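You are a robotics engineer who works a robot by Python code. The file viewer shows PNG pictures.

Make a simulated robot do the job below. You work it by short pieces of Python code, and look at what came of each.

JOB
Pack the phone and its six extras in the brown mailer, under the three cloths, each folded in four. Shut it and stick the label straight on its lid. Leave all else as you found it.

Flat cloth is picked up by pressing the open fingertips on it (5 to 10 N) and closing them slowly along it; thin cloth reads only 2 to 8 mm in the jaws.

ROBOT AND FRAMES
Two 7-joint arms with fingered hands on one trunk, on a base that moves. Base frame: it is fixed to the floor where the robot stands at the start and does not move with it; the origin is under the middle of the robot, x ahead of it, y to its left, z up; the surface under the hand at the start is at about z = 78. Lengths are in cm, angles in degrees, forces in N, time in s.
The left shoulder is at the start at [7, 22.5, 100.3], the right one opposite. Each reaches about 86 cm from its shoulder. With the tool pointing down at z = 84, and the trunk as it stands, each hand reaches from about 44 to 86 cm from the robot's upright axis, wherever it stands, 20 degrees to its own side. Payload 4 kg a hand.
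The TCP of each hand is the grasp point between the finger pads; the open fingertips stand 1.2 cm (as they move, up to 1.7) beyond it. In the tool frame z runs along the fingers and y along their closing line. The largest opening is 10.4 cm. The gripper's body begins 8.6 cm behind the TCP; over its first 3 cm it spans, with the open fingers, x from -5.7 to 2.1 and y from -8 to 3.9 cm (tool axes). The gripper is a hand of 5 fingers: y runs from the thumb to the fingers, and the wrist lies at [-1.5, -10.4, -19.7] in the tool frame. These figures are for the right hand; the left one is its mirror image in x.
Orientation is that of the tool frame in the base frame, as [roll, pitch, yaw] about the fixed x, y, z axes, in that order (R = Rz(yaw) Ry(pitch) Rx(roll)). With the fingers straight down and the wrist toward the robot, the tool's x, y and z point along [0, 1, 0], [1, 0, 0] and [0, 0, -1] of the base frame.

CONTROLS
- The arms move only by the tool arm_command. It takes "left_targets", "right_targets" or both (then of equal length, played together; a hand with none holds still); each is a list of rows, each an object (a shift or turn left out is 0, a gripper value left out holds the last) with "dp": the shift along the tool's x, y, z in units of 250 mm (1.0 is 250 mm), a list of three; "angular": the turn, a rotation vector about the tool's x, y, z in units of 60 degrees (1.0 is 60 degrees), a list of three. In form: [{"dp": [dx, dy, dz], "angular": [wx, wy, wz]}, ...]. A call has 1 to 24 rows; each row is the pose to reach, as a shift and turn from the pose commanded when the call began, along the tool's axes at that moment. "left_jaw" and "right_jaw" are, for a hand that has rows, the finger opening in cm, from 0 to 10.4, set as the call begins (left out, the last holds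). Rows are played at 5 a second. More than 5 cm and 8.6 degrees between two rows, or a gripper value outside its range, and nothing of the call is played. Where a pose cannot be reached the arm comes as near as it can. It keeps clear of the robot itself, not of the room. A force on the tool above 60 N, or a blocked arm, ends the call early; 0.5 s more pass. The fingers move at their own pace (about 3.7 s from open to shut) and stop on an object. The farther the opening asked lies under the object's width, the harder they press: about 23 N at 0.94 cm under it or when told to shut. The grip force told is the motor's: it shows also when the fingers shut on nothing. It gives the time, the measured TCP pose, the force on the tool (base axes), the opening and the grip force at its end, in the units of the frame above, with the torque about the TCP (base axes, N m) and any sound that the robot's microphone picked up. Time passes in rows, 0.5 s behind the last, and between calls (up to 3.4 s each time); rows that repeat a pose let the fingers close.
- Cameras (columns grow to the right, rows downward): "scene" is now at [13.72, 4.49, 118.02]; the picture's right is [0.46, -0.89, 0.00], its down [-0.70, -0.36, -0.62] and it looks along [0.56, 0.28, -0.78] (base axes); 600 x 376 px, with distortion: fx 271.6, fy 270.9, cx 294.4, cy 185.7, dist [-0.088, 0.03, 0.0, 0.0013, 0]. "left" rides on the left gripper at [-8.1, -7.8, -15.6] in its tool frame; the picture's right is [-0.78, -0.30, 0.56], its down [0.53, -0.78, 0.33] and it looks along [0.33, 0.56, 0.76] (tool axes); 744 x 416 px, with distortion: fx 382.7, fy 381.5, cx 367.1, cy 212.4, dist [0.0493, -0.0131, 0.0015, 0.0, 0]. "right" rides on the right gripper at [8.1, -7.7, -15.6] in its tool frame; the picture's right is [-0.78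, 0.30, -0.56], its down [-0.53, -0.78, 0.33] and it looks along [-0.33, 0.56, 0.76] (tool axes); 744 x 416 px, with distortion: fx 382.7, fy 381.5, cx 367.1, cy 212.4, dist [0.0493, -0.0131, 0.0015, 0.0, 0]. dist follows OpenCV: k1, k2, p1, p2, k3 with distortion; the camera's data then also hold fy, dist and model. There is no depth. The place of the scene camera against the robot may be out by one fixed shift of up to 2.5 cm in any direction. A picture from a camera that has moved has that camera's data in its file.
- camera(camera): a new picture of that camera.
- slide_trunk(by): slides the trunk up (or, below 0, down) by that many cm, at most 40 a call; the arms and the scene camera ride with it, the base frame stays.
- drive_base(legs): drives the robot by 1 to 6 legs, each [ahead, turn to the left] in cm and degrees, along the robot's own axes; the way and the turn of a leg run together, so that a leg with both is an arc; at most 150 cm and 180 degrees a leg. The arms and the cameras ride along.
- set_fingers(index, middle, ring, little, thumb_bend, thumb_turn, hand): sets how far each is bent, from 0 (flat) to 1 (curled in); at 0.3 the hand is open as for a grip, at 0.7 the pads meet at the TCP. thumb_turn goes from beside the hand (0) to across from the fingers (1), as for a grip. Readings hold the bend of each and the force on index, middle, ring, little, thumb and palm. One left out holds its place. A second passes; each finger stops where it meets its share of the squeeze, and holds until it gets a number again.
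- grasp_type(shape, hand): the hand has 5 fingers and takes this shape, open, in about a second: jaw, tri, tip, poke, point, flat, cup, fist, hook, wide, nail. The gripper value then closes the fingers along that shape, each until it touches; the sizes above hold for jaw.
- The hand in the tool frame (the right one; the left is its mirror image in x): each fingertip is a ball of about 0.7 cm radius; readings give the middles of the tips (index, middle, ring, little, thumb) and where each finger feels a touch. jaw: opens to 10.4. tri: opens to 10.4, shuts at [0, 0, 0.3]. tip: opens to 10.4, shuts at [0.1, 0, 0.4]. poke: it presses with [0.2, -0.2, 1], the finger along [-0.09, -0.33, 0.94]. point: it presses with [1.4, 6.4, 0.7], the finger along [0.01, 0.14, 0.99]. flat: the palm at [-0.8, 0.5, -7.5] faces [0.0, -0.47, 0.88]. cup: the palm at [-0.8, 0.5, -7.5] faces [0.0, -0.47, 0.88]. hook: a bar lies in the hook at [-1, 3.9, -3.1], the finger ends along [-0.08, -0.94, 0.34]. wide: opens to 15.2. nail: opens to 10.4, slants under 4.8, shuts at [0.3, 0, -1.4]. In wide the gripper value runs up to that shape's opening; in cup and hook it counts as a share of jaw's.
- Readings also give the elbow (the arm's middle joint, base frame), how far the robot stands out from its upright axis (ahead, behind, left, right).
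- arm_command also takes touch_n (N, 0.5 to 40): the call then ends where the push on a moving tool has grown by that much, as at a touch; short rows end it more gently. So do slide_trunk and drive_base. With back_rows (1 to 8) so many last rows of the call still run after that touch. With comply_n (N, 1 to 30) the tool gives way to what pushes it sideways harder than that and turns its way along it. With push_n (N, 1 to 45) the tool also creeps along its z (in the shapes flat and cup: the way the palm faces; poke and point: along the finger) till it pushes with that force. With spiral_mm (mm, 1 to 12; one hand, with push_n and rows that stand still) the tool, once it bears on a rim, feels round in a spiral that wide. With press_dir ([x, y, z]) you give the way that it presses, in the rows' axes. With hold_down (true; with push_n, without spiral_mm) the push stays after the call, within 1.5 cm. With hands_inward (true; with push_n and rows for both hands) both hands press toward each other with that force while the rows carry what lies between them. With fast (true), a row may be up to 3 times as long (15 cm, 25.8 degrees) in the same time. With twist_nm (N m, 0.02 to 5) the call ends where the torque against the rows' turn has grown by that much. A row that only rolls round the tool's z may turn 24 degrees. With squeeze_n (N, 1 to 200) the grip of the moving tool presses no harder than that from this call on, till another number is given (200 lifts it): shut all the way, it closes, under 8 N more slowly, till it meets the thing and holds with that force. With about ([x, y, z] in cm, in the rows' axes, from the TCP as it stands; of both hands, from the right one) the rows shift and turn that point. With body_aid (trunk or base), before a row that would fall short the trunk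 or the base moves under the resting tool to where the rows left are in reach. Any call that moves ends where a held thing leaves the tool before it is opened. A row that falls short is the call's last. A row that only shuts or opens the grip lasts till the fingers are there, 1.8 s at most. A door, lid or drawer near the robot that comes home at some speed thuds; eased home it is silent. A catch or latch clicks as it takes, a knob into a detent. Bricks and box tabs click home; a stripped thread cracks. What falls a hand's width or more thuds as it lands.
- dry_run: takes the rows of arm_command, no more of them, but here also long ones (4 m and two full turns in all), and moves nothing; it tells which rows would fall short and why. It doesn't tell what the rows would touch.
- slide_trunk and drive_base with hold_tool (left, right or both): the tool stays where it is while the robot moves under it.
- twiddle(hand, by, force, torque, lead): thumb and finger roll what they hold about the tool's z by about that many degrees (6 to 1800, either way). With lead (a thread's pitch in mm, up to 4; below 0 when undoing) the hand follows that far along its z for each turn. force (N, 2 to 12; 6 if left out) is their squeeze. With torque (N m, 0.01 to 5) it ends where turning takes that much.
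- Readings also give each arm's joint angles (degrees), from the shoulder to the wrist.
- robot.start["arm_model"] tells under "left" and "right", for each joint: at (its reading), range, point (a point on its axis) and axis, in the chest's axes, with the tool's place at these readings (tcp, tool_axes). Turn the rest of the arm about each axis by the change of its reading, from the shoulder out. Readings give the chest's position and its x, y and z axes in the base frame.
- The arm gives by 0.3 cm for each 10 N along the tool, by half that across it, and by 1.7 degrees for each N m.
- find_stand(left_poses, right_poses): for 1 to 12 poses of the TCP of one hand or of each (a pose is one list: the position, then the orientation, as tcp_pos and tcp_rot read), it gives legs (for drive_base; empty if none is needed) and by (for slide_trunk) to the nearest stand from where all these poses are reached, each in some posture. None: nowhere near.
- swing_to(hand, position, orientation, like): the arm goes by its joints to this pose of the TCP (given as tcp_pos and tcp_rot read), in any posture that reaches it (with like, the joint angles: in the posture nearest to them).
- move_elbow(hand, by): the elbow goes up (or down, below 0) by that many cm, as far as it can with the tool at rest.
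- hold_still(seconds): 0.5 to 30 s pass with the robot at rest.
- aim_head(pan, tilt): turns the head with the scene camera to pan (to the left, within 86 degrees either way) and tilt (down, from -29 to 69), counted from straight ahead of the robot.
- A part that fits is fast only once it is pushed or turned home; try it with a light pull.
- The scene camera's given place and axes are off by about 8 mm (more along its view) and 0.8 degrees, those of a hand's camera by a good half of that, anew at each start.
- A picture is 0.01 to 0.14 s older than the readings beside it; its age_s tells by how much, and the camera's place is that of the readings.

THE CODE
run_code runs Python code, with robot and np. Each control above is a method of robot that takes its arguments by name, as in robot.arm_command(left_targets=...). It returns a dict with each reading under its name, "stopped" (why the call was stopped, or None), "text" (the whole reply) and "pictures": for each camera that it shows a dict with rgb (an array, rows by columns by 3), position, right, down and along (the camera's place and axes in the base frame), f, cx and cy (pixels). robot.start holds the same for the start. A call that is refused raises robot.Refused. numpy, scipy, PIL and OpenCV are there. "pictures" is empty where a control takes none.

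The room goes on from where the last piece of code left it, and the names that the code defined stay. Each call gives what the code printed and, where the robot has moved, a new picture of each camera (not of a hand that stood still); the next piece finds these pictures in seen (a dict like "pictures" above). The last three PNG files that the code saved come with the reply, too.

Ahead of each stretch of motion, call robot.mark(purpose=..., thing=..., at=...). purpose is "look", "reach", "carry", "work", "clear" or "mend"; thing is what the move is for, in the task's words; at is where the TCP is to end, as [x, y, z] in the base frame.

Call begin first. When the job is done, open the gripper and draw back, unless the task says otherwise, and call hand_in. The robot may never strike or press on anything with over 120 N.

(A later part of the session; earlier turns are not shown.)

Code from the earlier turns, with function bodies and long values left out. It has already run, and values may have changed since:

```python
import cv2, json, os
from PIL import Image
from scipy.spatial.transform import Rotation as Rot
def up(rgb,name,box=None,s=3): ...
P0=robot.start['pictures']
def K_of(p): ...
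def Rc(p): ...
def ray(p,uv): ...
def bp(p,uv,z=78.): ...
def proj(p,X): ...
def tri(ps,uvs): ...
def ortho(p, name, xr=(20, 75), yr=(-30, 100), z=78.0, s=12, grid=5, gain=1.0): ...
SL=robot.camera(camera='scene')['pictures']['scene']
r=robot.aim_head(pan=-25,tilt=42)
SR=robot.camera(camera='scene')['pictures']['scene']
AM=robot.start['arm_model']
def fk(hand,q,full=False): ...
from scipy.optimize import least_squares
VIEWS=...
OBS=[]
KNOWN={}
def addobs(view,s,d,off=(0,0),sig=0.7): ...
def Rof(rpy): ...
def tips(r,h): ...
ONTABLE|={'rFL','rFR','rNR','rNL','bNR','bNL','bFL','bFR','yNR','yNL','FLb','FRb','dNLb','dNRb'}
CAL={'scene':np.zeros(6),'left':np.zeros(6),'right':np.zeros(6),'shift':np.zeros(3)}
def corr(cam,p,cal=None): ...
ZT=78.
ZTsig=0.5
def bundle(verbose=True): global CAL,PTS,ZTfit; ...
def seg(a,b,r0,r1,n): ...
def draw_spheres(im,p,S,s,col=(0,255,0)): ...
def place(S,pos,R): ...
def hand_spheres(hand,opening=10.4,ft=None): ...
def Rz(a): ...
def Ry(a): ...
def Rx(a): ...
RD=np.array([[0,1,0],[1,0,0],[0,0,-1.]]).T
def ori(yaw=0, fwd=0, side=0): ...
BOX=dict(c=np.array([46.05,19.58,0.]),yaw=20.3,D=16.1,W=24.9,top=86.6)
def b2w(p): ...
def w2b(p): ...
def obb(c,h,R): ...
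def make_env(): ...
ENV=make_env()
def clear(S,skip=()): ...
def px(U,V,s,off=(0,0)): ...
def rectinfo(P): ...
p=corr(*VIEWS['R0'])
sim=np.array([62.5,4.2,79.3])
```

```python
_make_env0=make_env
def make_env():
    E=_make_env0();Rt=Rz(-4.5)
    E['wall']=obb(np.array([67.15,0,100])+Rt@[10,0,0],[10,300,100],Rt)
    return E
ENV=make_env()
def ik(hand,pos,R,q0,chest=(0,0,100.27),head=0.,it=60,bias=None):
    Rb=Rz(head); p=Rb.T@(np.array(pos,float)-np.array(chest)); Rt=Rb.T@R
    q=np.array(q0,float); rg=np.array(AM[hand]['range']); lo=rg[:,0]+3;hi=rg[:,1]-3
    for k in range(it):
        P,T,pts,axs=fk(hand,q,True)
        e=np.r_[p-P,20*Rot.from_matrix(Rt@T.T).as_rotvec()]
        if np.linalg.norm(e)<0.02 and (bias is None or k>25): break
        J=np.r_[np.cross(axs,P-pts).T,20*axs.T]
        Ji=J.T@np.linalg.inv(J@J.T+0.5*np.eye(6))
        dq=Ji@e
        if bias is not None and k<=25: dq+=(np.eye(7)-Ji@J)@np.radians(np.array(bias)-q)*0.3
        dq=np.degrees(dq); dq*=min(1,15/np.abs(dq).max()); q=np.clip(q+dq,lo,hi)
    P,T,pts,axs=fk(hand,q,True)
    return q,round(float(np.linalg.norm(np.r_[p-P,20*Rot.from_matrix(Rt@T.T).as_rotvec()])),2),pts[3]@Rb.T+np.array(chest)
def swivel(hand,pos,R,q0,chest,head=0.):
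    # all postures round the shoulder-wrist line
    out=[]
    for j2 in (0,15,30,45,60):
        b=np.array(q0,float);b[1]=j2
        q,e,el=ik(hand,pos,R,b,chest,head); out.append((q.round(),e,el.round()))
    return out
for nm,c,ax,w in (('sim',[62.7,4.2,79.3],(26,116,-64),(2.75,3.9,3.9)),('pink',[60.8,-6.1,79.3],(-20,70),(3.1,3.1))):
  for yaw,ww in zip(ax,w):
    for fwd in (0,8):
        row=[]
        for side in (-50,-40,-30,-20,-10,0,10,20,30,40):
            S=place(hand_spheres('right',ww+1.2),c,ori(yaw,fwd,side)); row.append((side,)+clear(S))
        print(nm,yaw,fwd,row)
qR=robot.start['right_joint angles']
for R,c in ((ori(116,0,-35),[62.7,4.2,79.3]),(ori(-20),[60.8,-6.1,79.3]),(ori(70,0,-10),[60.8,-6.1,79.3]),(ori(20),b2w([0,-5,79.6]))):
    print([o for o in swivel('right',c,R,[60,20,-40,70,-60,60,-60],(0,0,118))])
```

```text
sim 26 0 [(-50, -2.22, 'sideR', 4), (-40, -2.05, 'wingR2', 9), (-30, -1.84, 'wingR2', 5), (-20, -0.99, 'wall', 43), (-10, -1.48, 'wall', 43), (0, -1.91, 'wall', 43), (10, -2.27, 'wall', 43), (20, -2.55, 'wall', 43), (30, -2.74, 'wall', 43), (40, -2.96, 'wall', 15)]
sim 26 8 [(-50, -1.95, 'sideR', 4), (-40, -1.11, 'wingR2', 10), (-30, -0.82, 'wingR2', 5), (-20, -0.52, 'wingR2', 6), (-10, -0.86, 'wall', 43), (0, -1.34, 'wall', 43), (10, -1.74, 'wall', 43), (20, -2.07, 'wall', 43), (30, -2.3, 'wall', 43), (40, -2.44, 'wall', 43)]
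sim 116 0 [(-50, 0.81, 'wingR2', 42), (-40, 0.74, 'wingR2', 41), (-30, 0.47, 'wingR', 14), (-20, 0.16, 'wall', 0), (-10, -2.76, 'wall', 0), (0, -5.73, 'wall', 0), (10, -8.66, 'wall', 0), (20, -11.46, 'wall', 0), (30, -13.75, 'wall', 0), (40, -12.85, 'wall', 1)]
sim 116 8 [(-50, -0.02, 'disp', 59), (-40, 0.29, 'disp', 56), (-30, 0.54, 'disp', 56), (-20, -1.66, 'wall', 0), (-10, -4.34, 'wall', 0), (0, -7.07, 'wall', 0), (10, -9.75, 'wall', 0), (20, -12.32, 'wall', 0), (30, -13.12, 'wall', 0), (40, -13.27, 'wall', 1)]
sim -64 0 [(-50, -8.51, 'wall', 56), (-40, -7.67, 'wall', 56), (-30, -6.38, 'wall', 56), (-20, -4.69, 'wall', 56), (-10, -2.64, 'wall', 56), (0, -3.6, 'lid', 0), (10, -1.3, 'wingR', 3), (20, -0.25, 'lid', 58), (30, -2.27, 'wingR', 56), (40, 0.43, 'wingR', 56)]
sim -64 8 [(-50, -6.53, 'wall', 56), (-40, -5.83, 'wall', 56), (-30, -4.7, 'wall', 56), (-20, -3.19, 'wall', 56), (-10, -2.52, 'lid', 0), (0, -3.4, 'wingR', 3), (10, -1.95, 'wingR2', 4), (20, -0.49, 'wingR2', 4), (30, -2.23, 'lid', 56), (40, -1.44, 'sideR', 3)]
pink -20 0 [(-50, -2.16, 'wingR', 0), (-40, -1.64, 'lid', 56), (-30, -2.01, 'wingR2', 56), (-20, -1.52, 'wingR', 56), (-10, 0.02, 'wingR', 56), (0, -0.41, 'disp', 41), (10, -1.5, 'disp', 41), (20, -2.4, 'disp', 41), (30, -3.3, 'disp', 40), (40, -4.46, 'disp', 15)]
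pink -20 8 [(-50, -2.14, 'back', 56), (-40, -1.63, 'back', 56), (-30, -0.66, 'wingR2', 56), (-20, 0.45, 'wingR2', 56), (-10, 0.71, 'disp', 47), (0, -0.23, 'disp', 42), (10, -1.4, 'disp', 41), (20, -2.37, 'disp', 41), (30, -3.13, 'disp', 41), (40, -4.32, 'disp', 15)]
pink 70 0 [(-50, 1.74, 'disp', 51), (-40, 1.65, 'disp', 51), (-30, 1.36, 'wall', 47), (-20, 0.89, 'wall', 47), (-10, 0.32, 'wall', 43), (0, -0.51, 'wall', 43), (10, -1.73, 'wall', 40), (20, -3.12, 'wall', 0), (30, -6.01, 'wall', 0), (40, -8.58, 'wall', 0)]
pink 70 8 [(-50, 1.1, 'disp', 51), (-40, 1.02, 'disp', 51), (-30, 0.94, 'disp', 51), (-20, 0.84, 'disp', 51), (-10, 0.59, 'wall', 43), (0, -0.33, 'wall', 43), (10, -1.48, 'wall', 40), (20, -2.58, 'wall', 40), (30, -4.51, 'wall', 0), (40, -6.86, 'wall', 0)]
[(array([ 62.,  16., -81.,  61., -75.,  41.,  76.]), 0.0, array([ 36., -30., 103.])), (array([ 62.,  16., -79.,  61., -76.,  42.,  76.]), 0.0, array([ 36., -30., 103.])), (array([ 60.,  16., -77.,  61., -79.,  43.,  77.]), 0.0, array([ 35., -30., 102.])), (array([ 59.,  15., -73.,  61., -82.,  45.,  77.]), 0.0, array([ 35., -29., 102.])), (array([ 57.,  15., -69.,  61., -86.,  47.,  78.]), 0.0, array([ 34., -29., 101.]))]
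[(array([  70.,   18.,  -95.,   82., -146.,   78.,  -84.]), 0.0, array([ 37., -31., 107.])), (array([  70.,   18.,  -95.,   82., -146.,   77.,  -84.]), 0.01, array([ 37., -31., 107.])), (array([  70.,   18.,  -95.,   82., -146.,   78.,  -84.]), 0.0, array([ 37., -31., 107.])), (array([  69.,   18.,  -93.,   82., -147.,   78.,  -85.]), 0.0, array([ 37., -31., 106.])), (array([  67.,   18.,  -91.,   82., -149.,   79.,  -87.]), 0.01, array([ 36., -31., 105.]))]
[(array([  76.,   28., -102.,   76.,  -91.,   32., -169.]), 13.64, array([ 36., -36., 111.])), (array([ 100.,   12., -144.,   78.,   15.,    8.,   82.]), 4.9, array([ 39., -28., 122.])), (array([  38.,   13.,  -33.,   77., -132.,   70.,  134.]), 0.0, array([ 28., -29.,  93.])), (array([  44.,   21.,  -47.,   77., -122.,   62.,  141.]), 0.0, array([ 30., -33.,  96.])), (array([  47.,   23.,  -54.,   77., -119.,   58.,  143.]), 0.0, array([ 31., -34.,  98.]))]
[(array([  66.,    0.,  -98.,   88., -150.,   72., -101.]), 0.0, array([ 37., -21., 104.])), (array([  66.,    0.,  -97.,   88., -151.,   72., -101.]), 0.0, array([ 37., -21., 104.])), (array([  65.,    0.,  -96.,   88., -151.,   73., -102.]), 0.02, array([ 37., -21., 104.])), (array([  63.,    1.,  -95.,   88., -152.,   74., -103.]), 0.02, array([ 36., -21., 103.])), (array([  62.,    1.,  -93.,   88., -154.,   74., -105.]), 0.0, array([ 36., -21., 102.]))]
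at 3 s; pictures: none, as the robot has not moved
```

```python
def arm_spheres(hand,q,chest,head=0.):
    P,T,pts,axs=fk(hand,q,True);Rb=Rz(head);pts=pts@Rb.T+np.array(chest)
    return np.array(seg(pts[1],pts[3],5.5,5,6)+seg(pts[3],pts[5],5,3.9,7))
def sim_swing(hand,q0,q1,chest,head=0.,op=10.4):
    for t in np.linspace(0,1,11):
        q=np.array(q0)+(np.array(q1)-np.array(q0))*t
        P,T=fk(hand,q);P=Rz(head)@P+np.array(chest);T=Rz(head)@T
        S=np.r_[place(hand_spheres(hand,op),P,T),arm_spheres(hand,q,chest,head)]
        print(round(t,1),P,clear(S),round((S[:,2]-S[:,3]).min(),1))
QN=[35,20,-25,80,20,-60,-20]
ch=(0,0,118.3)
for tgt,R in (([52,-9,92],ori(70,0,-20)),([45,-12,98],ori(50,0,-15))):
    q1,e,el=ik('right',tgt,R,QN,ch,bias=QN);print(q1,e,el)
    sim_swing('right',qR,q1,ch)
for tgt,R in (([60.8,-6.1,79.3],ori(70,0,-20)),([62.7,4.2,79.3],ori(116,0,-30)),(b2w([0,-7,79.6]),ori(110,0,-20))):
    print(ik('right',tgt,R,QN,ch,bias=QN))
```

```text
[ 34.06  25.59 -32.15 115.55  44.92 -84.03 -28.04] 0.01 [ 25.32 -35.81  94.22]
0.0 [ 52.78  -0.24 118.28] (7.4, 'wall', 39) 112.8
0.1 [ 46.92   8.4  116.46] (6.22, 'lid', 31) 112.8
0.2 [ 40.95  14.3  120.33] (10.7, 'lid', 38) 112.8
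0.3 [ 38.49  16.16 127.94] (15.49, 'lid', 43) 111.3
0.4 [ 41.34  14.03 135.42] (12.1, 'wall', 56) 107.5
0.5 [ 48.69   9.15 138.82] (8.93, 'wall', 56) 103.8
0.6 [ 57.56   3.36 135.83] (8.58, 'wall', 55) 100.3
0.7 [ 64.22  -1.72 126.73] (1.58, 'wall', 55) 97.1
0.8 [ 65.78  -5.22 114.05] (-0.66, 'wall', 31) 94.1
0.9 [ 61.32  -7.32 101.42] (1.6, 'wall', 39) 91.5
1.0 [52. -9. 92.] (6.78, 'disp', 55) 89.2
[  33.68   24.37  -25.85  133.65   39.13 -105.43   -2.5 ] 0.01 [ 25.36 -35.34  93.99]
0.0 [ 52.78  -0.24 118.28] (7.4, 'wall', 39) 112.8
0.1 [ 46.01   9.54 117.2 ] (6.93, 'lid', 31) 112.8
0.2 [ 38.75  15.55 122.37] (12.94, 'lid', 43) 112.8
0.3 [ 35.22  16.47 131.33] (19.27, 'wall', 56) 111.2
0.4 [ 37.45  12.91 139.68] (15.59, 'wall', 56) 107.4
0.5 [ 44.43   6.9  143.25] (13.71, 'wall', 56) 103.8
0.6 [ 52.79   0.75 140.05] (12.59, 'wall', 55) 100.2
0.7 [ 58.68  -3.99 130.87] (6.95, 'wall', 55) 97.0
0.8 [ 59.38  -7.05 118.59] (4.71, 'wall', 39) 94.0
0.9 [ 54.33  -9.28 106.72] (6.98, 'wall', 39) 91.3
1.0 [ 45.01 -12.    98.  ] (12.84, 'disp', 31) 89.0
(array([ 33.86,  15.32, -35.97,  84.33,  40.11, -63.49, -44.12]), 0.01, array([ 26.25, -30.1 ,  92.52]))
(array([  43.67,   -0.8 ,  -28.78,   56.41,   59.08,  -72.3 , -106.24]), 0.0, array([ 31.04, -21.1 ,  95.66]))
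(array([ 34.88,   0.62, -48.41,  83.01,  50.46, -71.54, -67.01]), 0.01, array([ 26.97, -21.38,  91.99]))
at 3 s; pictures: none, as the robot has not moved
```

```python
from scipy.interpolate import CubicSpline, PchipInterpolator
from scipy.spatial.transform import RotationSpline, Slerp
ST=dict(r)   # latest readings
def upd(res):
    global ST
    ST=res; return res
def cur(h): return np.array(ST[h+'_tcp_pos'],float),Rof(ST[h+'_tcp_rot'])
def brief(res=None,hs=('left','right')):
    res=res or ST
    print('t',res['t'],'stopped:',res['stopped'],'| base',res['robot x, y, heading'],'chest',res['chest position'])
    for h in hs:
        print(' ',h,res[h+'_tcp_pos'],res[h+'_tcp_rot'],'F',res[h+'_contact_force'],'open',res[h+'_opening'],'grip',res[h+'_finger_force'],res[h+'_shape'],'ff',res[h+'_finger forces'],'q',res[h+'_joint angles'],'el',res[h+'_elbow'])
    known=('t:','left_tcp','right_tcp','left_contact','right_contact','left_torque','right_torque','left_open','right_open','left_finger','right_finger','left_shape','right_shape','left_bend','right_bend','left_joint','right_joint','left_elbow','right_elbow','trunk travel','robot x','stands','chest','head pan')
    ex=[l for l in res['text'].split('\n') if l and not l.startswith(known)]
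    if ex: print('  >>',ex)
def dense(way,N=400):
    # way: list of (pos,R); smooth curve through them
    P=np.array([w[0] for w in way],float);Rs=Rot.from_matrix([w[1] for w in way])
    d=np.maximum(np.linalg.norm(np.diff(P,axis=0),axis=1),0.55*np.degrees((Rs[:-1].inv()*Rs[1:]).magnitude()))+1e-3
    s=np.r_[0,np.cumsum(d)];t=np.linspace(0,s[-1],N)
    Pp=PchipInterpolator(s,P)(t)
    rv=(Rs[0].inv()*Rs).as_rotvec()
    if np.linalg.norm(rv,axis=1).max()<2.6: Rr=Rs[0]*Rot.from_rotvec(PchipInterpolator(s,rv)(t))
    else: Rr=Slerp(s,Rs)(t)
    return Pp,Rr
def sample(ways,step=3.5,ang=7.5,n=None,ease=True):
    # ways: dict hand->waypoints; returns dict hand->list of poses (same count)
    D={h:dense(w) for h,w in ways.items()};C={}
    for h,(P,R) in D.items():
        c=np.maximum(np.linalg.norm(np.diff(P,axis=0),axis=1)/step,np.degrees((R[:-1].inv()*R[1:]).magnitude())/ang)
        C[h]=np.r_[0,np.cumsum(c+1e-9)]
    tot=max(c[-1] for c in C.values())
    if n is None: n=max(1,int(np.ceil(tot+(1.2 if ease and tot>1.5 else 0))))
    w=np.ones(n)
    if ease and n>=3: w[0]=.5;w[-1]=.35
    f=np.cumsum(w)/w.sum();out={}
    for h,(P,R) in D.items():
        idx=np.interp(f*C[h][-1],C[h],np.arange(len(P)))
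        sl=Slerp(np.arange(len(P)),R)
        out[h]=[(np.array([np.interp(i,np.arange(len(P)),P[:,k]) for k in range(3)]),sl(min(i,len(P)-1)).as_matrix()) for i in idx]
    return out
def rows_of(p0,R0,poses):
    return [dict(dp=(R0.T@(p-p0)/25).tolist(),angular=(np.degrees(Rot.from_matrix(R0.T@R).as_rotvec())/60).tolist()) for p,R in poses]
def chest(): return ST['chest position'],ST['robot x, y, heading'][2]
def check(h,poses,op=None,skip=(),ft=None,verbose=False):
    op=ST[h+'_opening'] if op is None else op
    q=ST[h+'_joint angles'];c,hd=chest();worst=(1e9,);we=0;wa=(1e9,)
    for i,(p,R) in enumerate(poses):
        q,e,el=ik(h,p,R,q,c,hd);we=max(we,e)
        a=clear(place(hand_spheres(h,op,ft),p,R),skip)+(i,);b=clear(arm_spheres(h,q,c,hd),skip)+(i,)
        worst=min(worst,a);wa=min(wa,b)
        if verbose: print(i,p,a,q.round(),e)
    print(h,len(poses),'rows; hand',worst,'arm',wa,'ikerr',we,'q',q.round(),'elbow',el.round())
    return worst[0],wa[0],we
def plan(left=None,right=None,**kw):
    ways={h:[cur(h)]+[(np.array(p,float),R) for p,R in w] for h,w in (('left',left),('right',right)) if w}
    return sample(ways,**kw)
def dry(pl):
    a={}
    for h,ps in pl.items():
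        idx=np.unique(np.linspace(0,len(ps)-1,min(24,len(ps))).round().astype(int))
        a[h+'_targets']=rows_of(*cur(h),[ps[i] for i in idx])
    d=robot.dry_run(**a);print('dry:',d['text'][:900]);return d
def play(pl,show=True,**kw):
    n=len(next(iter(pl.values())));nch=int(np.ceil(n/24));b=np.linspace(0,n,nch+1).round().astype(int)
    ref={h:cur(h) for h in pl}
    for i in range(nch):
        a={h+'_targets':rows_of(*ref[h],ps[b[i]:b[i+1]]) for h,ps in pl.items()}
        k=dict(kw)
        if i>0: k.pop('left_jaw',None);k.pop('right_jaw',None)
        res=upd(robot.arm_command(**a,**k))
        if res['stopped']: break
        ref={h:ps[b[i+1]-1] for h,ps in pl.items()}
    if show: brief(res,tuple(pl))
    return res
pl=plan(right=[([52,-9,92],ori(70,0,-20))]);d=dry(pl);print(d.keys())
pl=plan(right=[([52,-9,92],ori(70,0,-20)),([58,-2,84],ori(116,0,-30))]);d=dry(pl)
```

```text
dry: right hand would fall short: row 10, 11 (row 10: joint 7 at its end (1 is at the shoulder); short by 1.0 cm and 6.0 degrees; another posture of the arm reaches the last pose; with body_aid the robot looks for a place from which the rows are in reach)
right fingertips at the last pose, as now bent (base frame): [[53.5, -3.4, 91.5], [55.1, -3.9, 92.0], [56.5, -4.4, 93.0], [57.1, -4.8, 95.3], [50.0, -14.6, 91.8]]
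dict_keys(['stopped', 'text', 'right hand would fall short', 'right fingertips at the last pose, as now bent (base frame)', 'pictures'])
dry: right hand would fall short: row 10, 11, 12, 13, 14, 15, 16, 17, 18 (row 10: joint 7 at its end (1 is at the shoulder); short by 0.4 cm and 3.0 degrees; another posture of the arm reaches the last pose; with body_aid the robot looks for a place from which the rows are in reach)
right fingertips at the last pose, as now bent (base frame): [[55.1, 3.0, 83.5], [56.4, 3.8, 84.2], [57.6, 4.3, 85.4], [58.0, 4.3, 87.8], [60.7, -7.3, 83.8]]
at 3 s; pictures: scene
```

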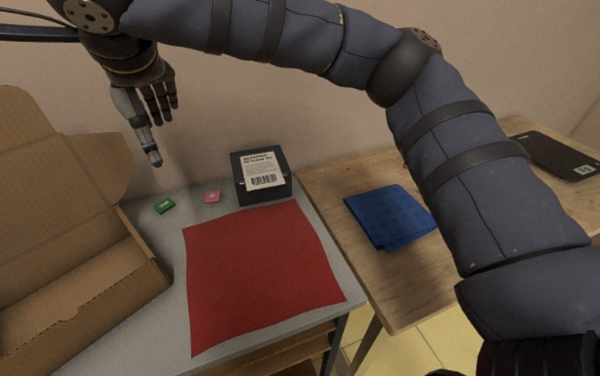

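```python
def swing_eval(hand,q0,q1,c,head=0.,op=10.4,n=15):
    Ps=[];cl=1e9;zmin=1e9
    for t in np.linspace(0,1,n):
        q=np.array(q0)+(np.array(q1)-np.array(q0))*t
        P,T=fk(hand,q);P=Rz(head)@P+np.array(c);T=Rz(head)@T;Ps.append(P)
        S=np.r_[place(hand_spheres(hand,op),P,T),arm_spheres(hand,q,c,head)]
        cl=min(cl,clear(S)[0]);zmin=min(zmin,(S[:,2]-S[:,3]).min())
    Ps=np.array(Ps);a=Ps[0];d=Ps[-1]-a;t=np.clip((Ps-a)@d/(d@d),0,1)
    dev=np.linalg.norm(Ps-a-t[:,None]*d,axis=1).max()
    return round(dev,1),round(min(Ps[0,2],Ps[-1,2])-Ps[:,2].min(),1),cl,round(zmin,1),round(Ps[:,0].max(),1)
def follow(hand,q,way,c,head=0.):
    P,R=dense(way,25)
    for i in range(25): q,e,el=ik(hand,P[i],R[i].as_matrix(),q,c,head)
    return q,e
ch=(0,0,118.3);res=[]
As=[]
for pa in ([42,-2,120],[38,-10,118],[36,0,124],[40,-18,116]):
    for ya,fa in ((30,30),(45,45),(20,55),(50,20)):
        qa,e=follow('right',qR,[([52.8,-.2,118.2],ori(0)),(pa,ori(ya,fa))],ch)
        if e<.1: As.append((pa,ya,fa,qa))
Bs=[]
for pb in ([46,-8,100],[42,-8,106],[48,-10,96],[40,-3,104]):
    for yb,fb in ((60,20),(60,40),(70,55),(45,50)):
        qb,e,el=ik('right',pb,ori(yb,fb,-10),QN,ch,bias=QN)
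        if e<.1: Bs.append((pb,yb,fb,qb))
for a in As:
    for b in Bs:
        res.append((swing_eval('right',a[3],b[3],ch,n=9),a,b))
res.sort(key=lambda x:x[0][0])
for x in res[:14]: print(x[0],x[1][:3],x[1][3].round(),x[2][:3],x[2][3].round())
```

```text
(np.float64(12.7), np.float64(0.0), 9.68, np.float64(89.8), np.float64(52.1)) ([36, 0, 124], 50, 20) [ 102.   36.  -52.  132.  -97.   80. -128.] ([48, -10, 96], 45, 50) [  2.  46. -23. 128.  49. -17. -15.]
(np.float64(13.9), np.float64(0.0), 9.68, np.float64(89.8), np.float64(52.2)) ([42, -2, 120], 50, 20) [  94.   42.  -58.  129. -101.   71. -139.] ([48, -10, 96], 45, 50) [  2.  46. -23. 128.  49. -17. -15.]
(np.float64(14.7), np.float64(0.0), 9.68, np.float64(89.8), np.float64(51.7)) ([38, -10, 118], 50, 20) [  89.   63.  -51.  139.  -90.   65. -147.] ([48, -10, 96], 45, 50) [  2.  46. -23. 128.  49. -17. -15.]
(np.float64(16.6), np.float64(0.0), 13.92, np.float64(85.7), np.float64(50.7)) ([36, 0, 124], 50, 20) [ 102.   36.  -52.  132.  -97.   80. -128.] ([46, -8, 100], 45, 50) [  0.  34. -15. 136.  47. -33. -17.]
(np.float64(18.0), np.float64(0.0), 9.68, np.float64(89.8), np.float64(51.0)) ([42, -2, 120], 30, 30) [ 101.   40.  -66.  140. -124.   82. -107.] ([48, -10, 96], 45, 50) [  2.  46. -23. 128.  49. -17. -15.]
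(np.float64(18.1), np.float64(0.0), 13.51, np.float64(85.7), np.float64(50.9)) ([42, -2, 120], 50, 20) [  94.   42.  -58.  129. -101.   71. -139.] ([46, -8, 100], 45, 50) [  0.  34. -15. 136.  47. -33. -17.]
(np.float64(18.5), np.float64(0.0), 13.92, np.float64(85.7), np.float64(50.4)) ([38, -10, 118], 50, 20) [  89.   63.  -51.  139.  -90.   65. -147.] ([46, -8, 100], 45, 50) [  0.  34. -15. 136.  47. -33. -17.]
(np.float64(21.3), np.float64(0.0), 9.33, np.float64(85.1), np.float64(54.5)) ([36, 0, 124], 50, 20) [ 102.   36.  -52.  132.  -97.   80. -128.] ([46, -8, 100], 60, 40) [ 10.  29.  -9. 130.  70. -57. -33.]
(np.float64(21.5), np.float64(0.0), 5.03, np.float64(83.7), np.float64(59.6)) ([42, -2, 120], 50, 20) [  94.   42.  -58.  129. -101.   71. -139.] ([48, -10, 96], 60, 40) [  6.  25.  -5. 123.  75. -59. -46.]
(np.float64(21.8), np.float64(0.0), 13.92, np.float64(85.7), np.float64(49.9)) ([42, -2, 120], 30, 30) [ 101.   40.  -66.  140. -124.   82. -107.] ([46, -8, 100], 45, 50) [  0.  34. -15. 136.  47. -33. -17.]
(np.float64(21.8), np.float64(0.0), 8.39, np.float64(85.1), np.float64(55.8)) ([42, -2, 120], 50, 20) [  94.   42.  -58.  129. -101.   71. -139.] ([46, -8, 100], 60, 40) [ 10.  29.  -9. 130.  70. -57. -33.]
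(np.float64(21.9), np.float64(0.0), 5.78, np.float64(87.6), np.float64(59.3)) ([42, -2, 120], 50, 20) [  94.   42.  -58.  129. -101.   71. -139.] ([48, -10, 96], 60, 20) [ 21.  32. -18. 126.  58. -72. -21.]
(np.float64(22.1), np.float64(0.0), 9.41, np.float64(85.1), np.float64(54.8)) ([38, -10, 118], 50, 20) [  89.   63.  -51.  139.  -90.   65. -147.] ([46, -8, 100], 60, 40) [ 10.  29.  -9. 130.  70. -57. -33.]
(np.float64(22.6), np.float64(0.0), 6.11, np.float64(83.7), np.float64(58.5)) ([38, -10, 118], 50, 20) [  89.   63.  -51.  139.  -90.   65. -147.] ([48, -10, 96], 60, 40) [  6.  25.  -5. 123.  75. -59. -46.]
at 3 s; pictures: none, as the robot has not moved
```

```python
robot.mark(purpose="reach",thing="pink extra",at=[60.8,-6.1,79.4])
upd(robot.slide_trunk(by=18));brief()
upd(robot.aim_head(pan=5,tilt=56))
pl=plan(right=[([42,-2,120],ori(50,20))]);check('right',pl['right']);d=dry(pl)
if not d.get('right hand would fall short') or 'row' not in str(d.get('right hand would fall short')):
    play(pl,right_jaw=4.6)
    qa=ST['right_joint angles']
    for pb,yb,fb in (([48,-10,96],45,50),([48,-10,96],55,40),([50,-10,94],55,35)):
        qb,e,el=ik('right',pb,ori(yb,fb,-10),QN,chest()[0],bias=QN);print(qb.round(),e,swing_eval('right',qa,qb,chest()[0],op=4.6))
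```

```text
t 5.9 stopped: None | base [-0.03, -0.03, -0.2] chest [0.05, 0.03, 118.29]
  left [37.15, 44.48, 108.51] [-179.8, 0.0, 89.9] F [-0.5, -0.8, -2.3] open 10.37 grip 0.1 jaw ff [0.0, 0.1, 0.1, 0.0, 0.0, 0.0] q [-8.8, 65.5, 50.1, 126.9, 77.4, -101.4, 17.2] el [6.4, 53.2, 105.9]
  right [52.88, -0.16, 118.15] [-179.9, 0.0, 90.0] F [0.6, 0.0, -0.3] open 10.37 grip 0.0 jaw ff [0.0, 0.0, 0.1, 0.0, 0.0, 0.1] q [106.2, 17.6, -74.2, 96.8, -108.9, 101.0, -105.4] el [37.6, -30.6, 127.7]
right 9 rows; hand (7.92, 'wall', 39, 0) arm (21.56, 'wall', 12, 0) ikerr 0.02 q [  94.   42.  -58.  129. -101.   71. -139.] elbow [ 32. -44. 121.]
dry: every row is in reach
right fingertips at the last pose, as now bent (base frame): [[45.1, 2.6, 121.7], [46.5, 1.6, 121.6], [47.7, 0.4, 122.0], [48.3, -1.2, 123.7], [38.4, -6.2, 117.8]]
t 9.5 stopped: None | base [-0.03, -0.03, -0.2] chest [0.03, 0.04, 118.29]
  right [41.94, -2.02, 119.96] [160.0, 0.2, 139.9] F [-0.7, 1.0, -0.5] open 4.68 grip 0.0 jaw ff [0.1, 0.0, 0.0, 0.0, 0.1, 0.1] q [94.4, 42.6, -57.6, 129.3, -101.1, 70.8, -138.5] el [32.3, -43.6, 121.3]
  >> ["right joints allow a turn about the tool's z of: [350.0, -20.0]"]
[  2.  46. -23. 128.  49. -17. -15.] 0.0 (np.float64(14.1), np.float64(0.0), 10.06, np.float64(89.8), np.float64(52.3))
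[  5.  29.  -8. 126.  68. -51. -38.] 0.02 (np.float64(20.0), np.float64(0.0), 6.49, np.float64(84.7), np.float64(57.9))
[ 10.  30. -13. 122.  64. -52. -35.] 0.02 (np.float64(19.4), np.float64(0.0), 4.64, np.float64(85.3), np.float64(59.9))
at 9 s; pictures: scene, right, left
```

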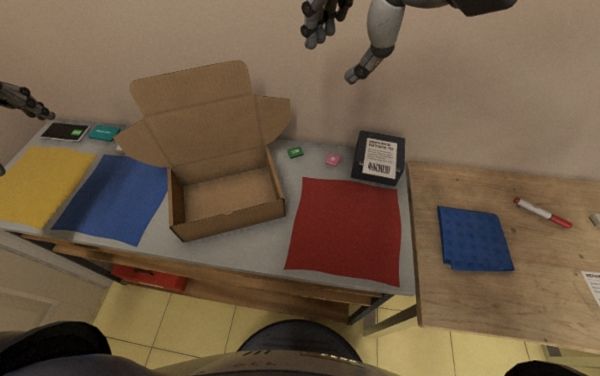

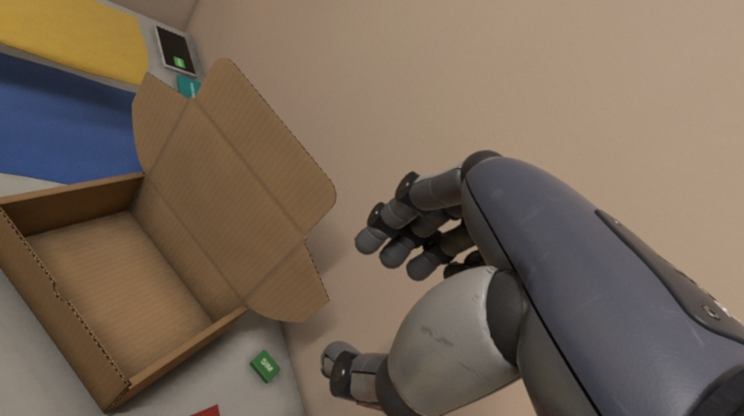

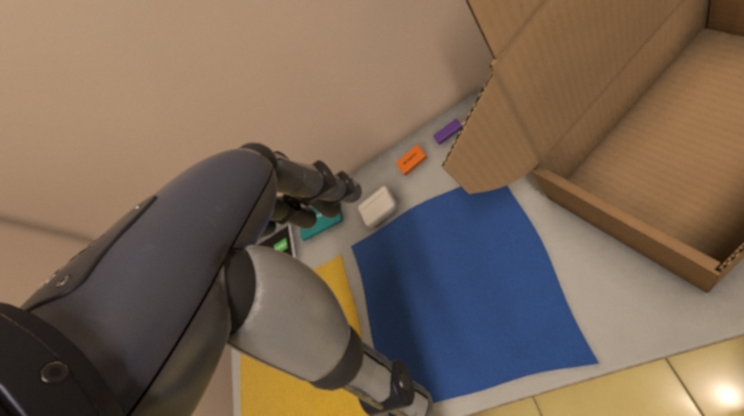

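```python
def keep(tag,cams=('scene','left','right')):
    for c in cams:
        if c in seen: VIEWS[c[0].upper()+tag]=(c,dict(seen[c]))
keep('1');ST1=dict(ST)
up(VIEWS['S1'][1]['rgb'],'a.png',s=3);up(VIEWS['L1'][1]['rgb'],'b.png',s=2.4);up(VIEWS['R1'][1]['rgb'],'c.png',s=2.4)
def rpy(R): return Rot.from_matrix(R).as_euler('xyz',degrees=True).tolist()
qb,e,el=ik('right',[48,-10,96],ori(45,50,-10),QN,chest()[0],bias=QN)
try:
    upd(robot.swing_to(hand='right',position=[48,-10,96],orientation=rpy(ori(45,50,-10)),like=qb.tolist()));brief()
except robot.Refused as ex: print('refused',ex)
```

```text
t 13.3 stopped: None | base [-0.03, -0.03, -0.2] chest [-0.0, 0.01, 118.32]
  left [37.15, 44.49, 108.6] [-179.8, 0.0, 89.9] F [-0.2, -0.3, 0.1] open 10.37 grip 0.0 jaw ff [0.1, 0.0, 0.0, 0.0, 0.0, 0.1] q [-8.8, 65.6, 50.0, 126.7, 77.5, -101.3, 17.2] el [6.4, 53.2, 106.0]
  right [48.0, -10.03, 95.96] [129.9, 10.0, 135.0] F [-0.4, 1.0, -1.7] open 4.68 grip 0.0 jaw ff [0.1, 0.0, 0.1, 0.0, 0.0, 0.0] q [2.7, 46.7, -24.1, 128.2, 48.6, -15.8, -14.1] el [9.9, -46.0, 95.2]
at 13 s; pictures: scene, right, a.png, b.png, c.png
```

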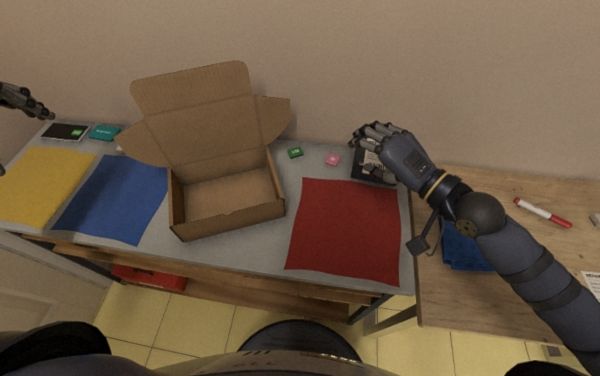

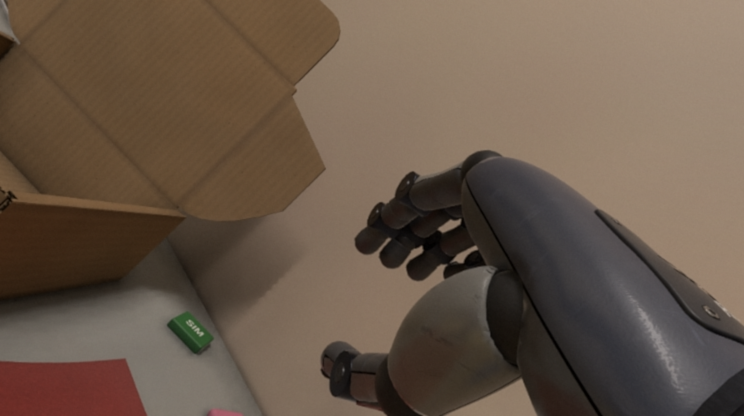

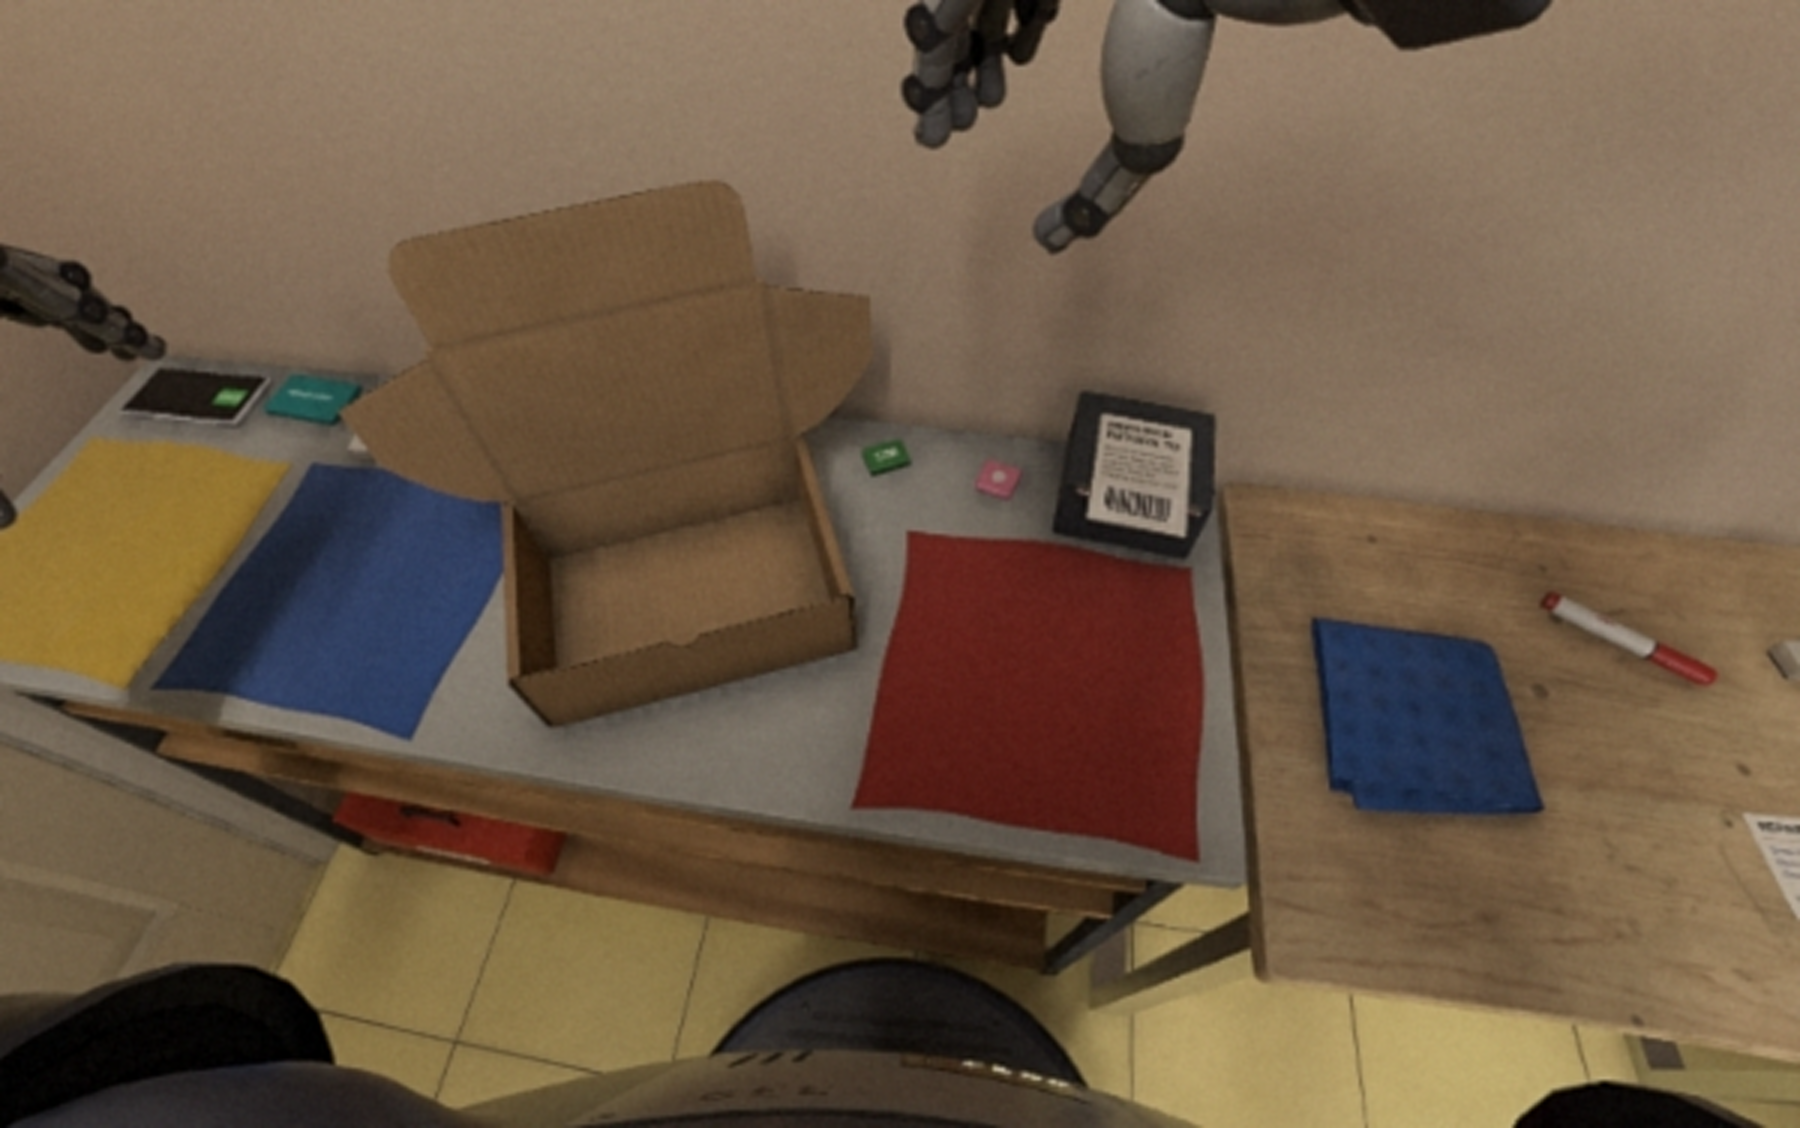

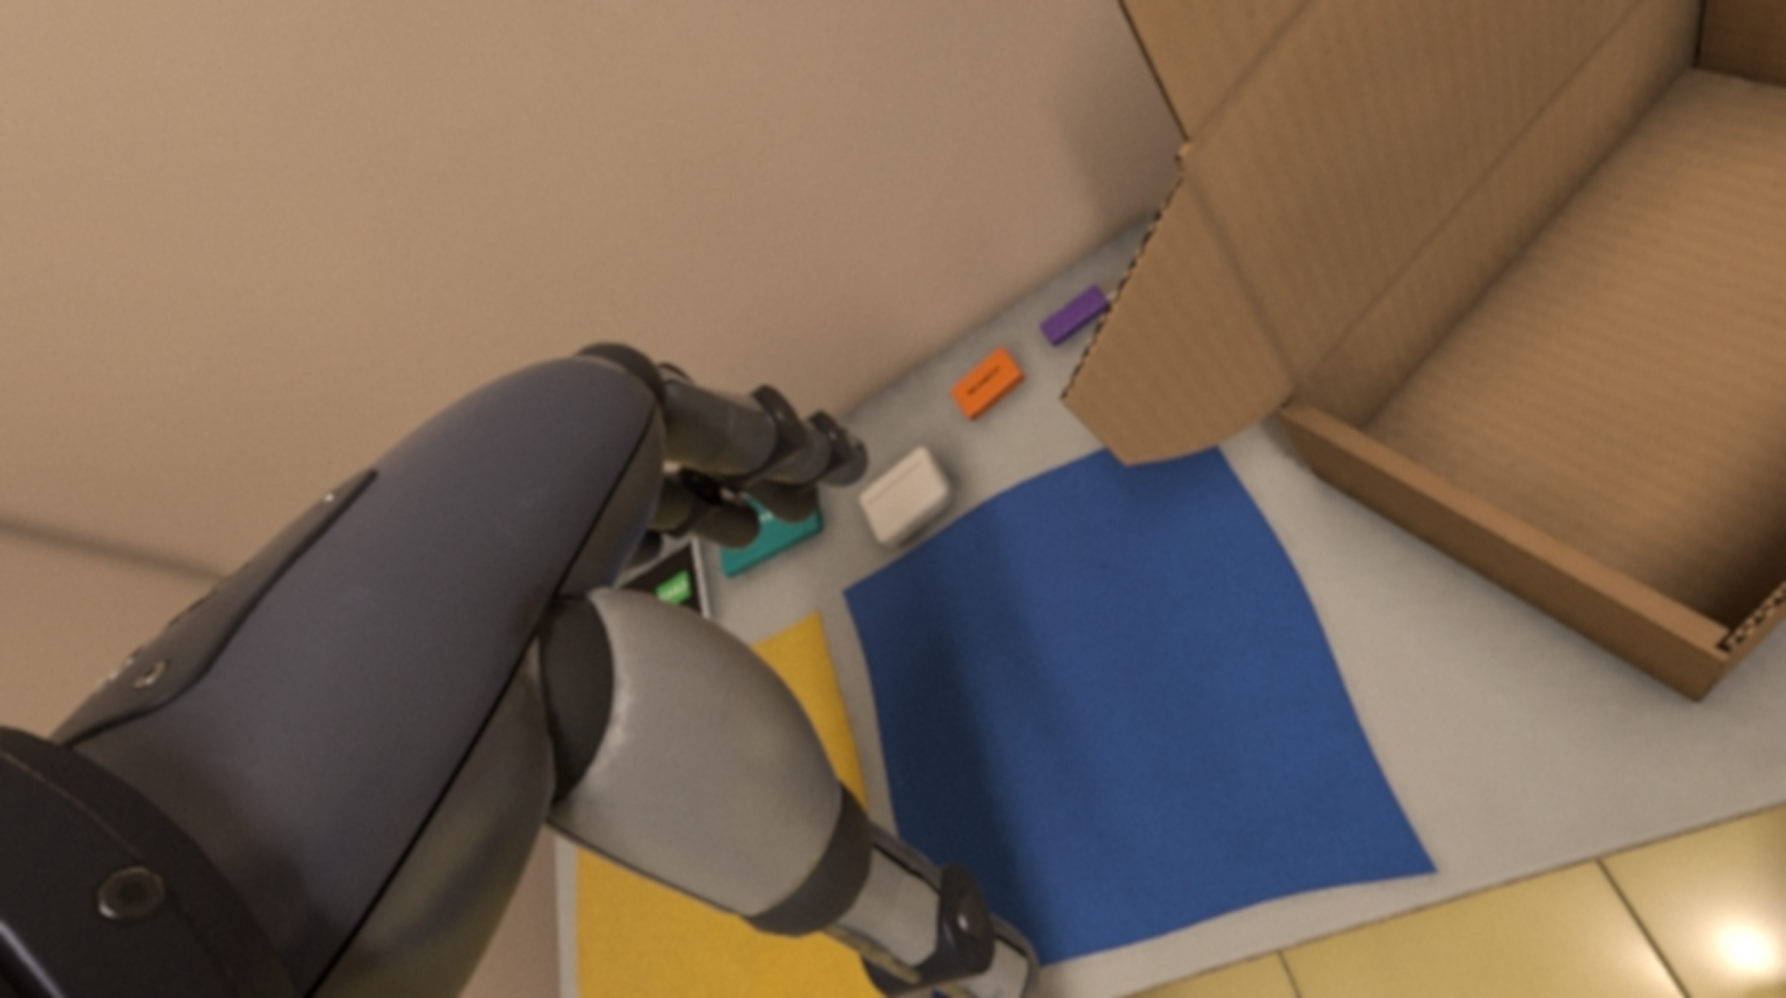

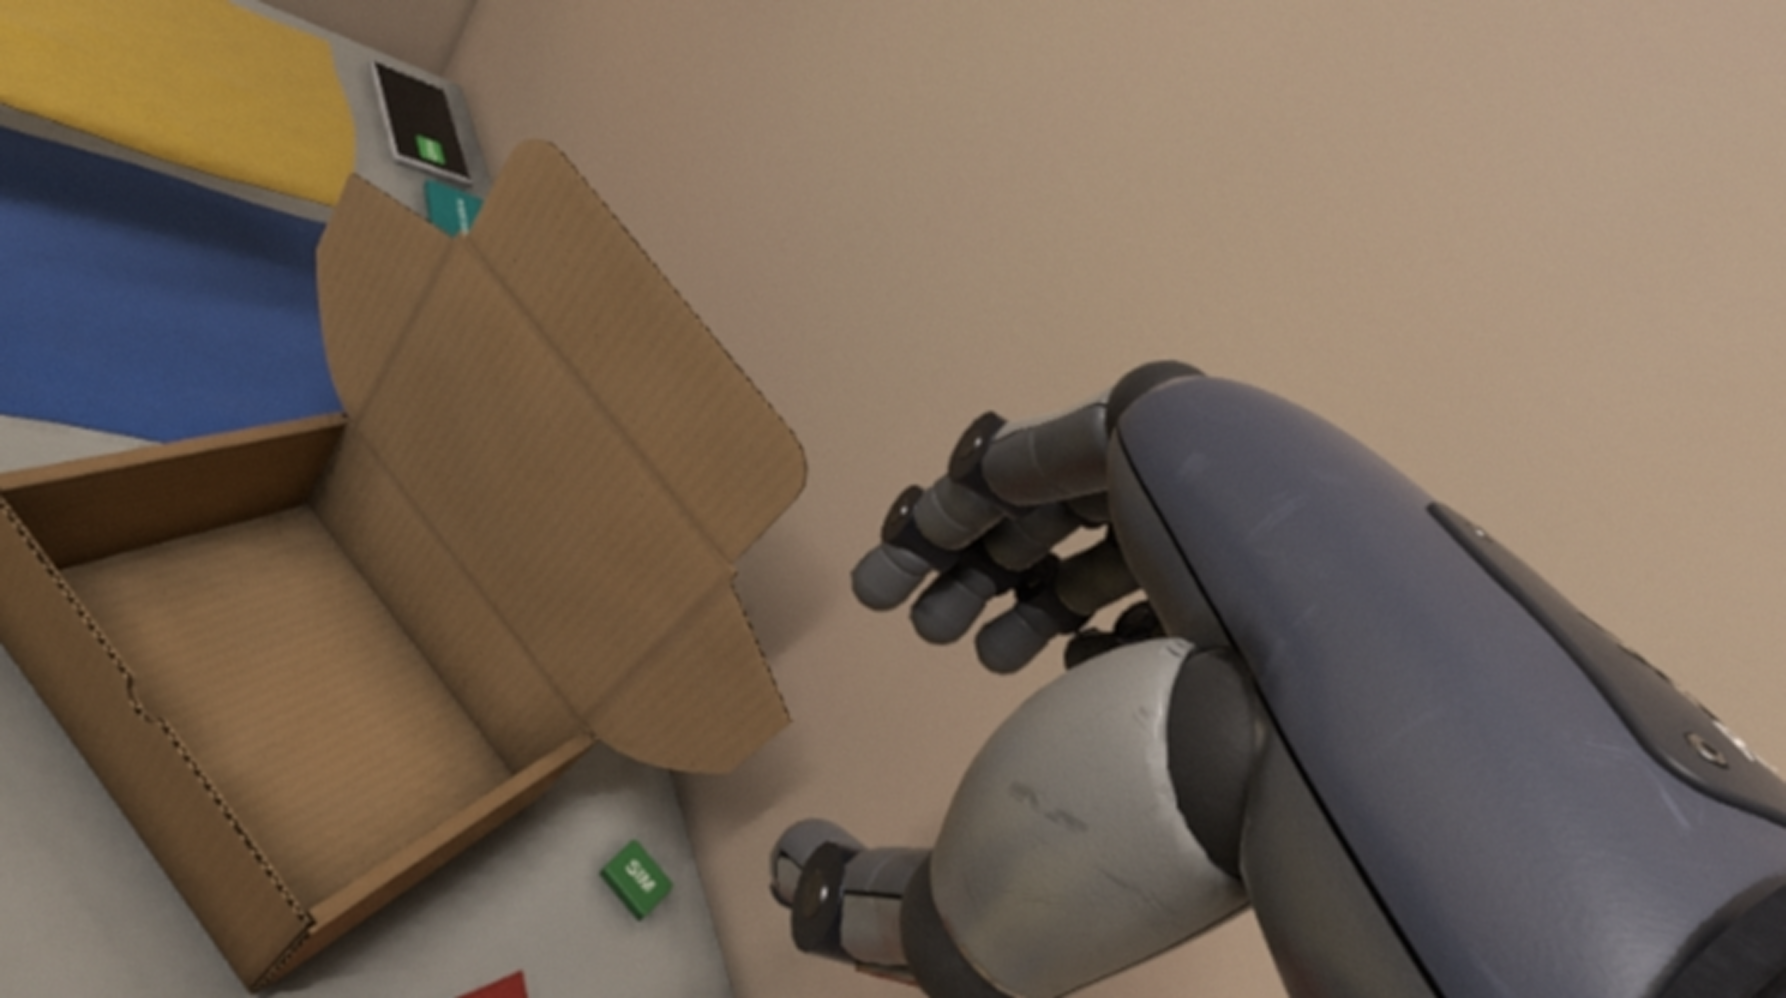

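```python
keep('2',('scene','right'));ST2=dict(ST)
addobs('S1',3,dict(FLt=(508,682),FRt=(853,595),FLb=(550,726),FRb=(856,648),BLt=(500,503),BRt=(804,436),lidL=(427,347),lidR=(765,283),wL=(340,412),wR=(870,296),rFL=(907,532),rFR=(1191,569),rNR=(1199,861),rNL=(851,808),bNR=(412,740),bNL=(153,688),bFL=(311,464),yNR=(126,686),yFR=(290,464),yFL=(89,439),sim=(886,454),pink=(998,476),labNL=(1087,518),labNR=(1186,537),labFL=(1101,413),labFR=(1191,429),dNLb=(1053,531),dNRb=(1187,558),dFLt=(1080,392),dFRt=(1215,414),thR1=(1052,232),ixR1=(932,131),wL2=(378,466),wR2=(870,359)))
addobs('L1',2.4,dict(BLt=(1279,412),FLt=(1725,662),FLb=(1700,701),wL=(1061,400),wL2=(1128,467),lidL=(1181,146),bFL=(843,591),bNR=(1438,871),yFR=(818,611),inBR=(1696,66)))
addobs('R1',2.4,dict(BLt=(342,413),BRt=(594,737),FRt=(313,930),FRb=(257,995),wL=(352,172),wL2=(316,252),wR=(793,720),wR2=(726,773),lidR=(738,571),sim=(640,877),rFL=(523,971),yFL=(329,40),inBL=(311,504)))
addobs('R1',2.4,dict(ixR1=(881,581),thR1=(805,855)),sig=2)
KNOWN['thR1']=tips(ST1,'right')[4];KNOWN['ixR1']=tips(ST1,'right')[0]
ONTABLE|={'yFR','yFL','inBR','inBL'}
addobs('R2',1,dict(wR=(325,169),wR2=(282,211),BRt=(187,217),sim=(194,329),rFL=(125,359),lidR=(296,91)))
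bundle()
for k,v in PTS.items(): print(k,v,w2b(v) if k[0] in 'FBwi' or k[:3]=='lid' else '')
up(VIEWS['R2'][1]['rgb'],'a.png',box=(100,270,280,416),s=8)
up(VIEWS['L1'][1]['rgb'],'b.png',box=(250,90,490,280),s=7)
```

```text
{'scene': array([ 0.31,  0.18, -1.45,  0.2 ,  0.17, -1.09]), 'left': array([ 0.08, -0.19, -0.17,  0.19,  0.43, -0.08]), 'right': array([ 0.19, -0.44,  0.19, -0.18, -0.23, -0.16]), 'shift': array([-0.55, -0.46,  0.61])} 78.09253201027101
rms 0.5838427312884281 [('S0', 'FLt', array([-2.22,  1.29])), ('S1', 'lidR', array([-0.58, -2.16])), ('R1', 'BRt', array([2.15, 1.93])), ('R2', 'BRt', array([-1.69, -1.46]))]
thR0 [ 46.92  -0.15 100.03] 
thL0 [31.25 44.49 90.44] 
ixR0 [58.68  0.34 99.87] [  5.17 -22.43  99.87]
ixL0 [42.98 43.88 90.24] [ 5.55 23.86 90.24]
thR1 [ 40.17  -4.19 118.63] 
ixR1 [ 43.32   0.61 120.59] [ -9.14 -16.84 120.59]
BLt [49.46 34.3  86.25] [ 8.31 12.63 86.25]
BRt [57.99 10.68 86.63] [  8.12 -12.49  86.63]
FLb [34.29 28.49 78.17] [-7.94 12.43 78.17]
FLt [34.2  28.54 86.3 ] [-8.   12.51 86.3 ]
FRb [42.87  5.09 78.22] [ -8.01 -12.48  78.22]
FRt [42.75  5.09 86.55] [ -8.12 -12.44  86.55]
bFL [59.3  61.48 78.19] 
bFR [56.88 36.96 78.19] 
bNL [34.54 63.95 78.19] 
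bNR [32.27 39.51 78.15] 
dFLt [ 65.77 -13.02  85.44] 
dFRt [ 63.95 -24.58  85.26] 
dNLb [ 55.39 -11.2   78.27] 
dNRb [ 53.41 -22.75  78.2 ] 
inBL [49.87 33.29 78.19] [ 8.34 11.54 78.19]
inBR [57.6  11.78 78.19] [  8.13 -11.32  78.19]
labFL [ 62.78 -14.5   85.82] 
labFR [ 61.61 -22.09  85.66] 
labNL [ 51.29 -12.42  85.86] 
labNR [ 50.28 -20.03  85.56] 
lidL [ 49.99  32.96 102.42] [  8.34  11.18 102.42]
lidR [ 57.78  11.89 102.38] [  8.33 -11.28 102.38]
pink [60.86 -6.3  78.93] 
rFL [54.72  1.67 78.14] 
rFR [ 52.25 -23.    78.2 ] 
rNL [29.7   4.37 78.2 ] 
rNR [ 27.36 -20.37  78.2 ] 
sim [62.88  4.19 78.88] 
wL [47.33 39.99 99.04] [ 8.28 18.7  99.04]
wL2 [47.15 39.95 93.28] [ 8.1  18.72 93.28]
wR [60.32  4.99 99.08] [  8.32 -18.64  99.08]
wR2 [60.12  4.98 93.39] [  8.13 -18.58  93.39]
yFL [61.59 88.55 78.19] 
yFR [59.09 63.75 78.19] 
yNL [37.   90.83 78.19] 
yNR [34.58 66.49 78.2 ]
at 13 s; pictures: a.png, b.png
```

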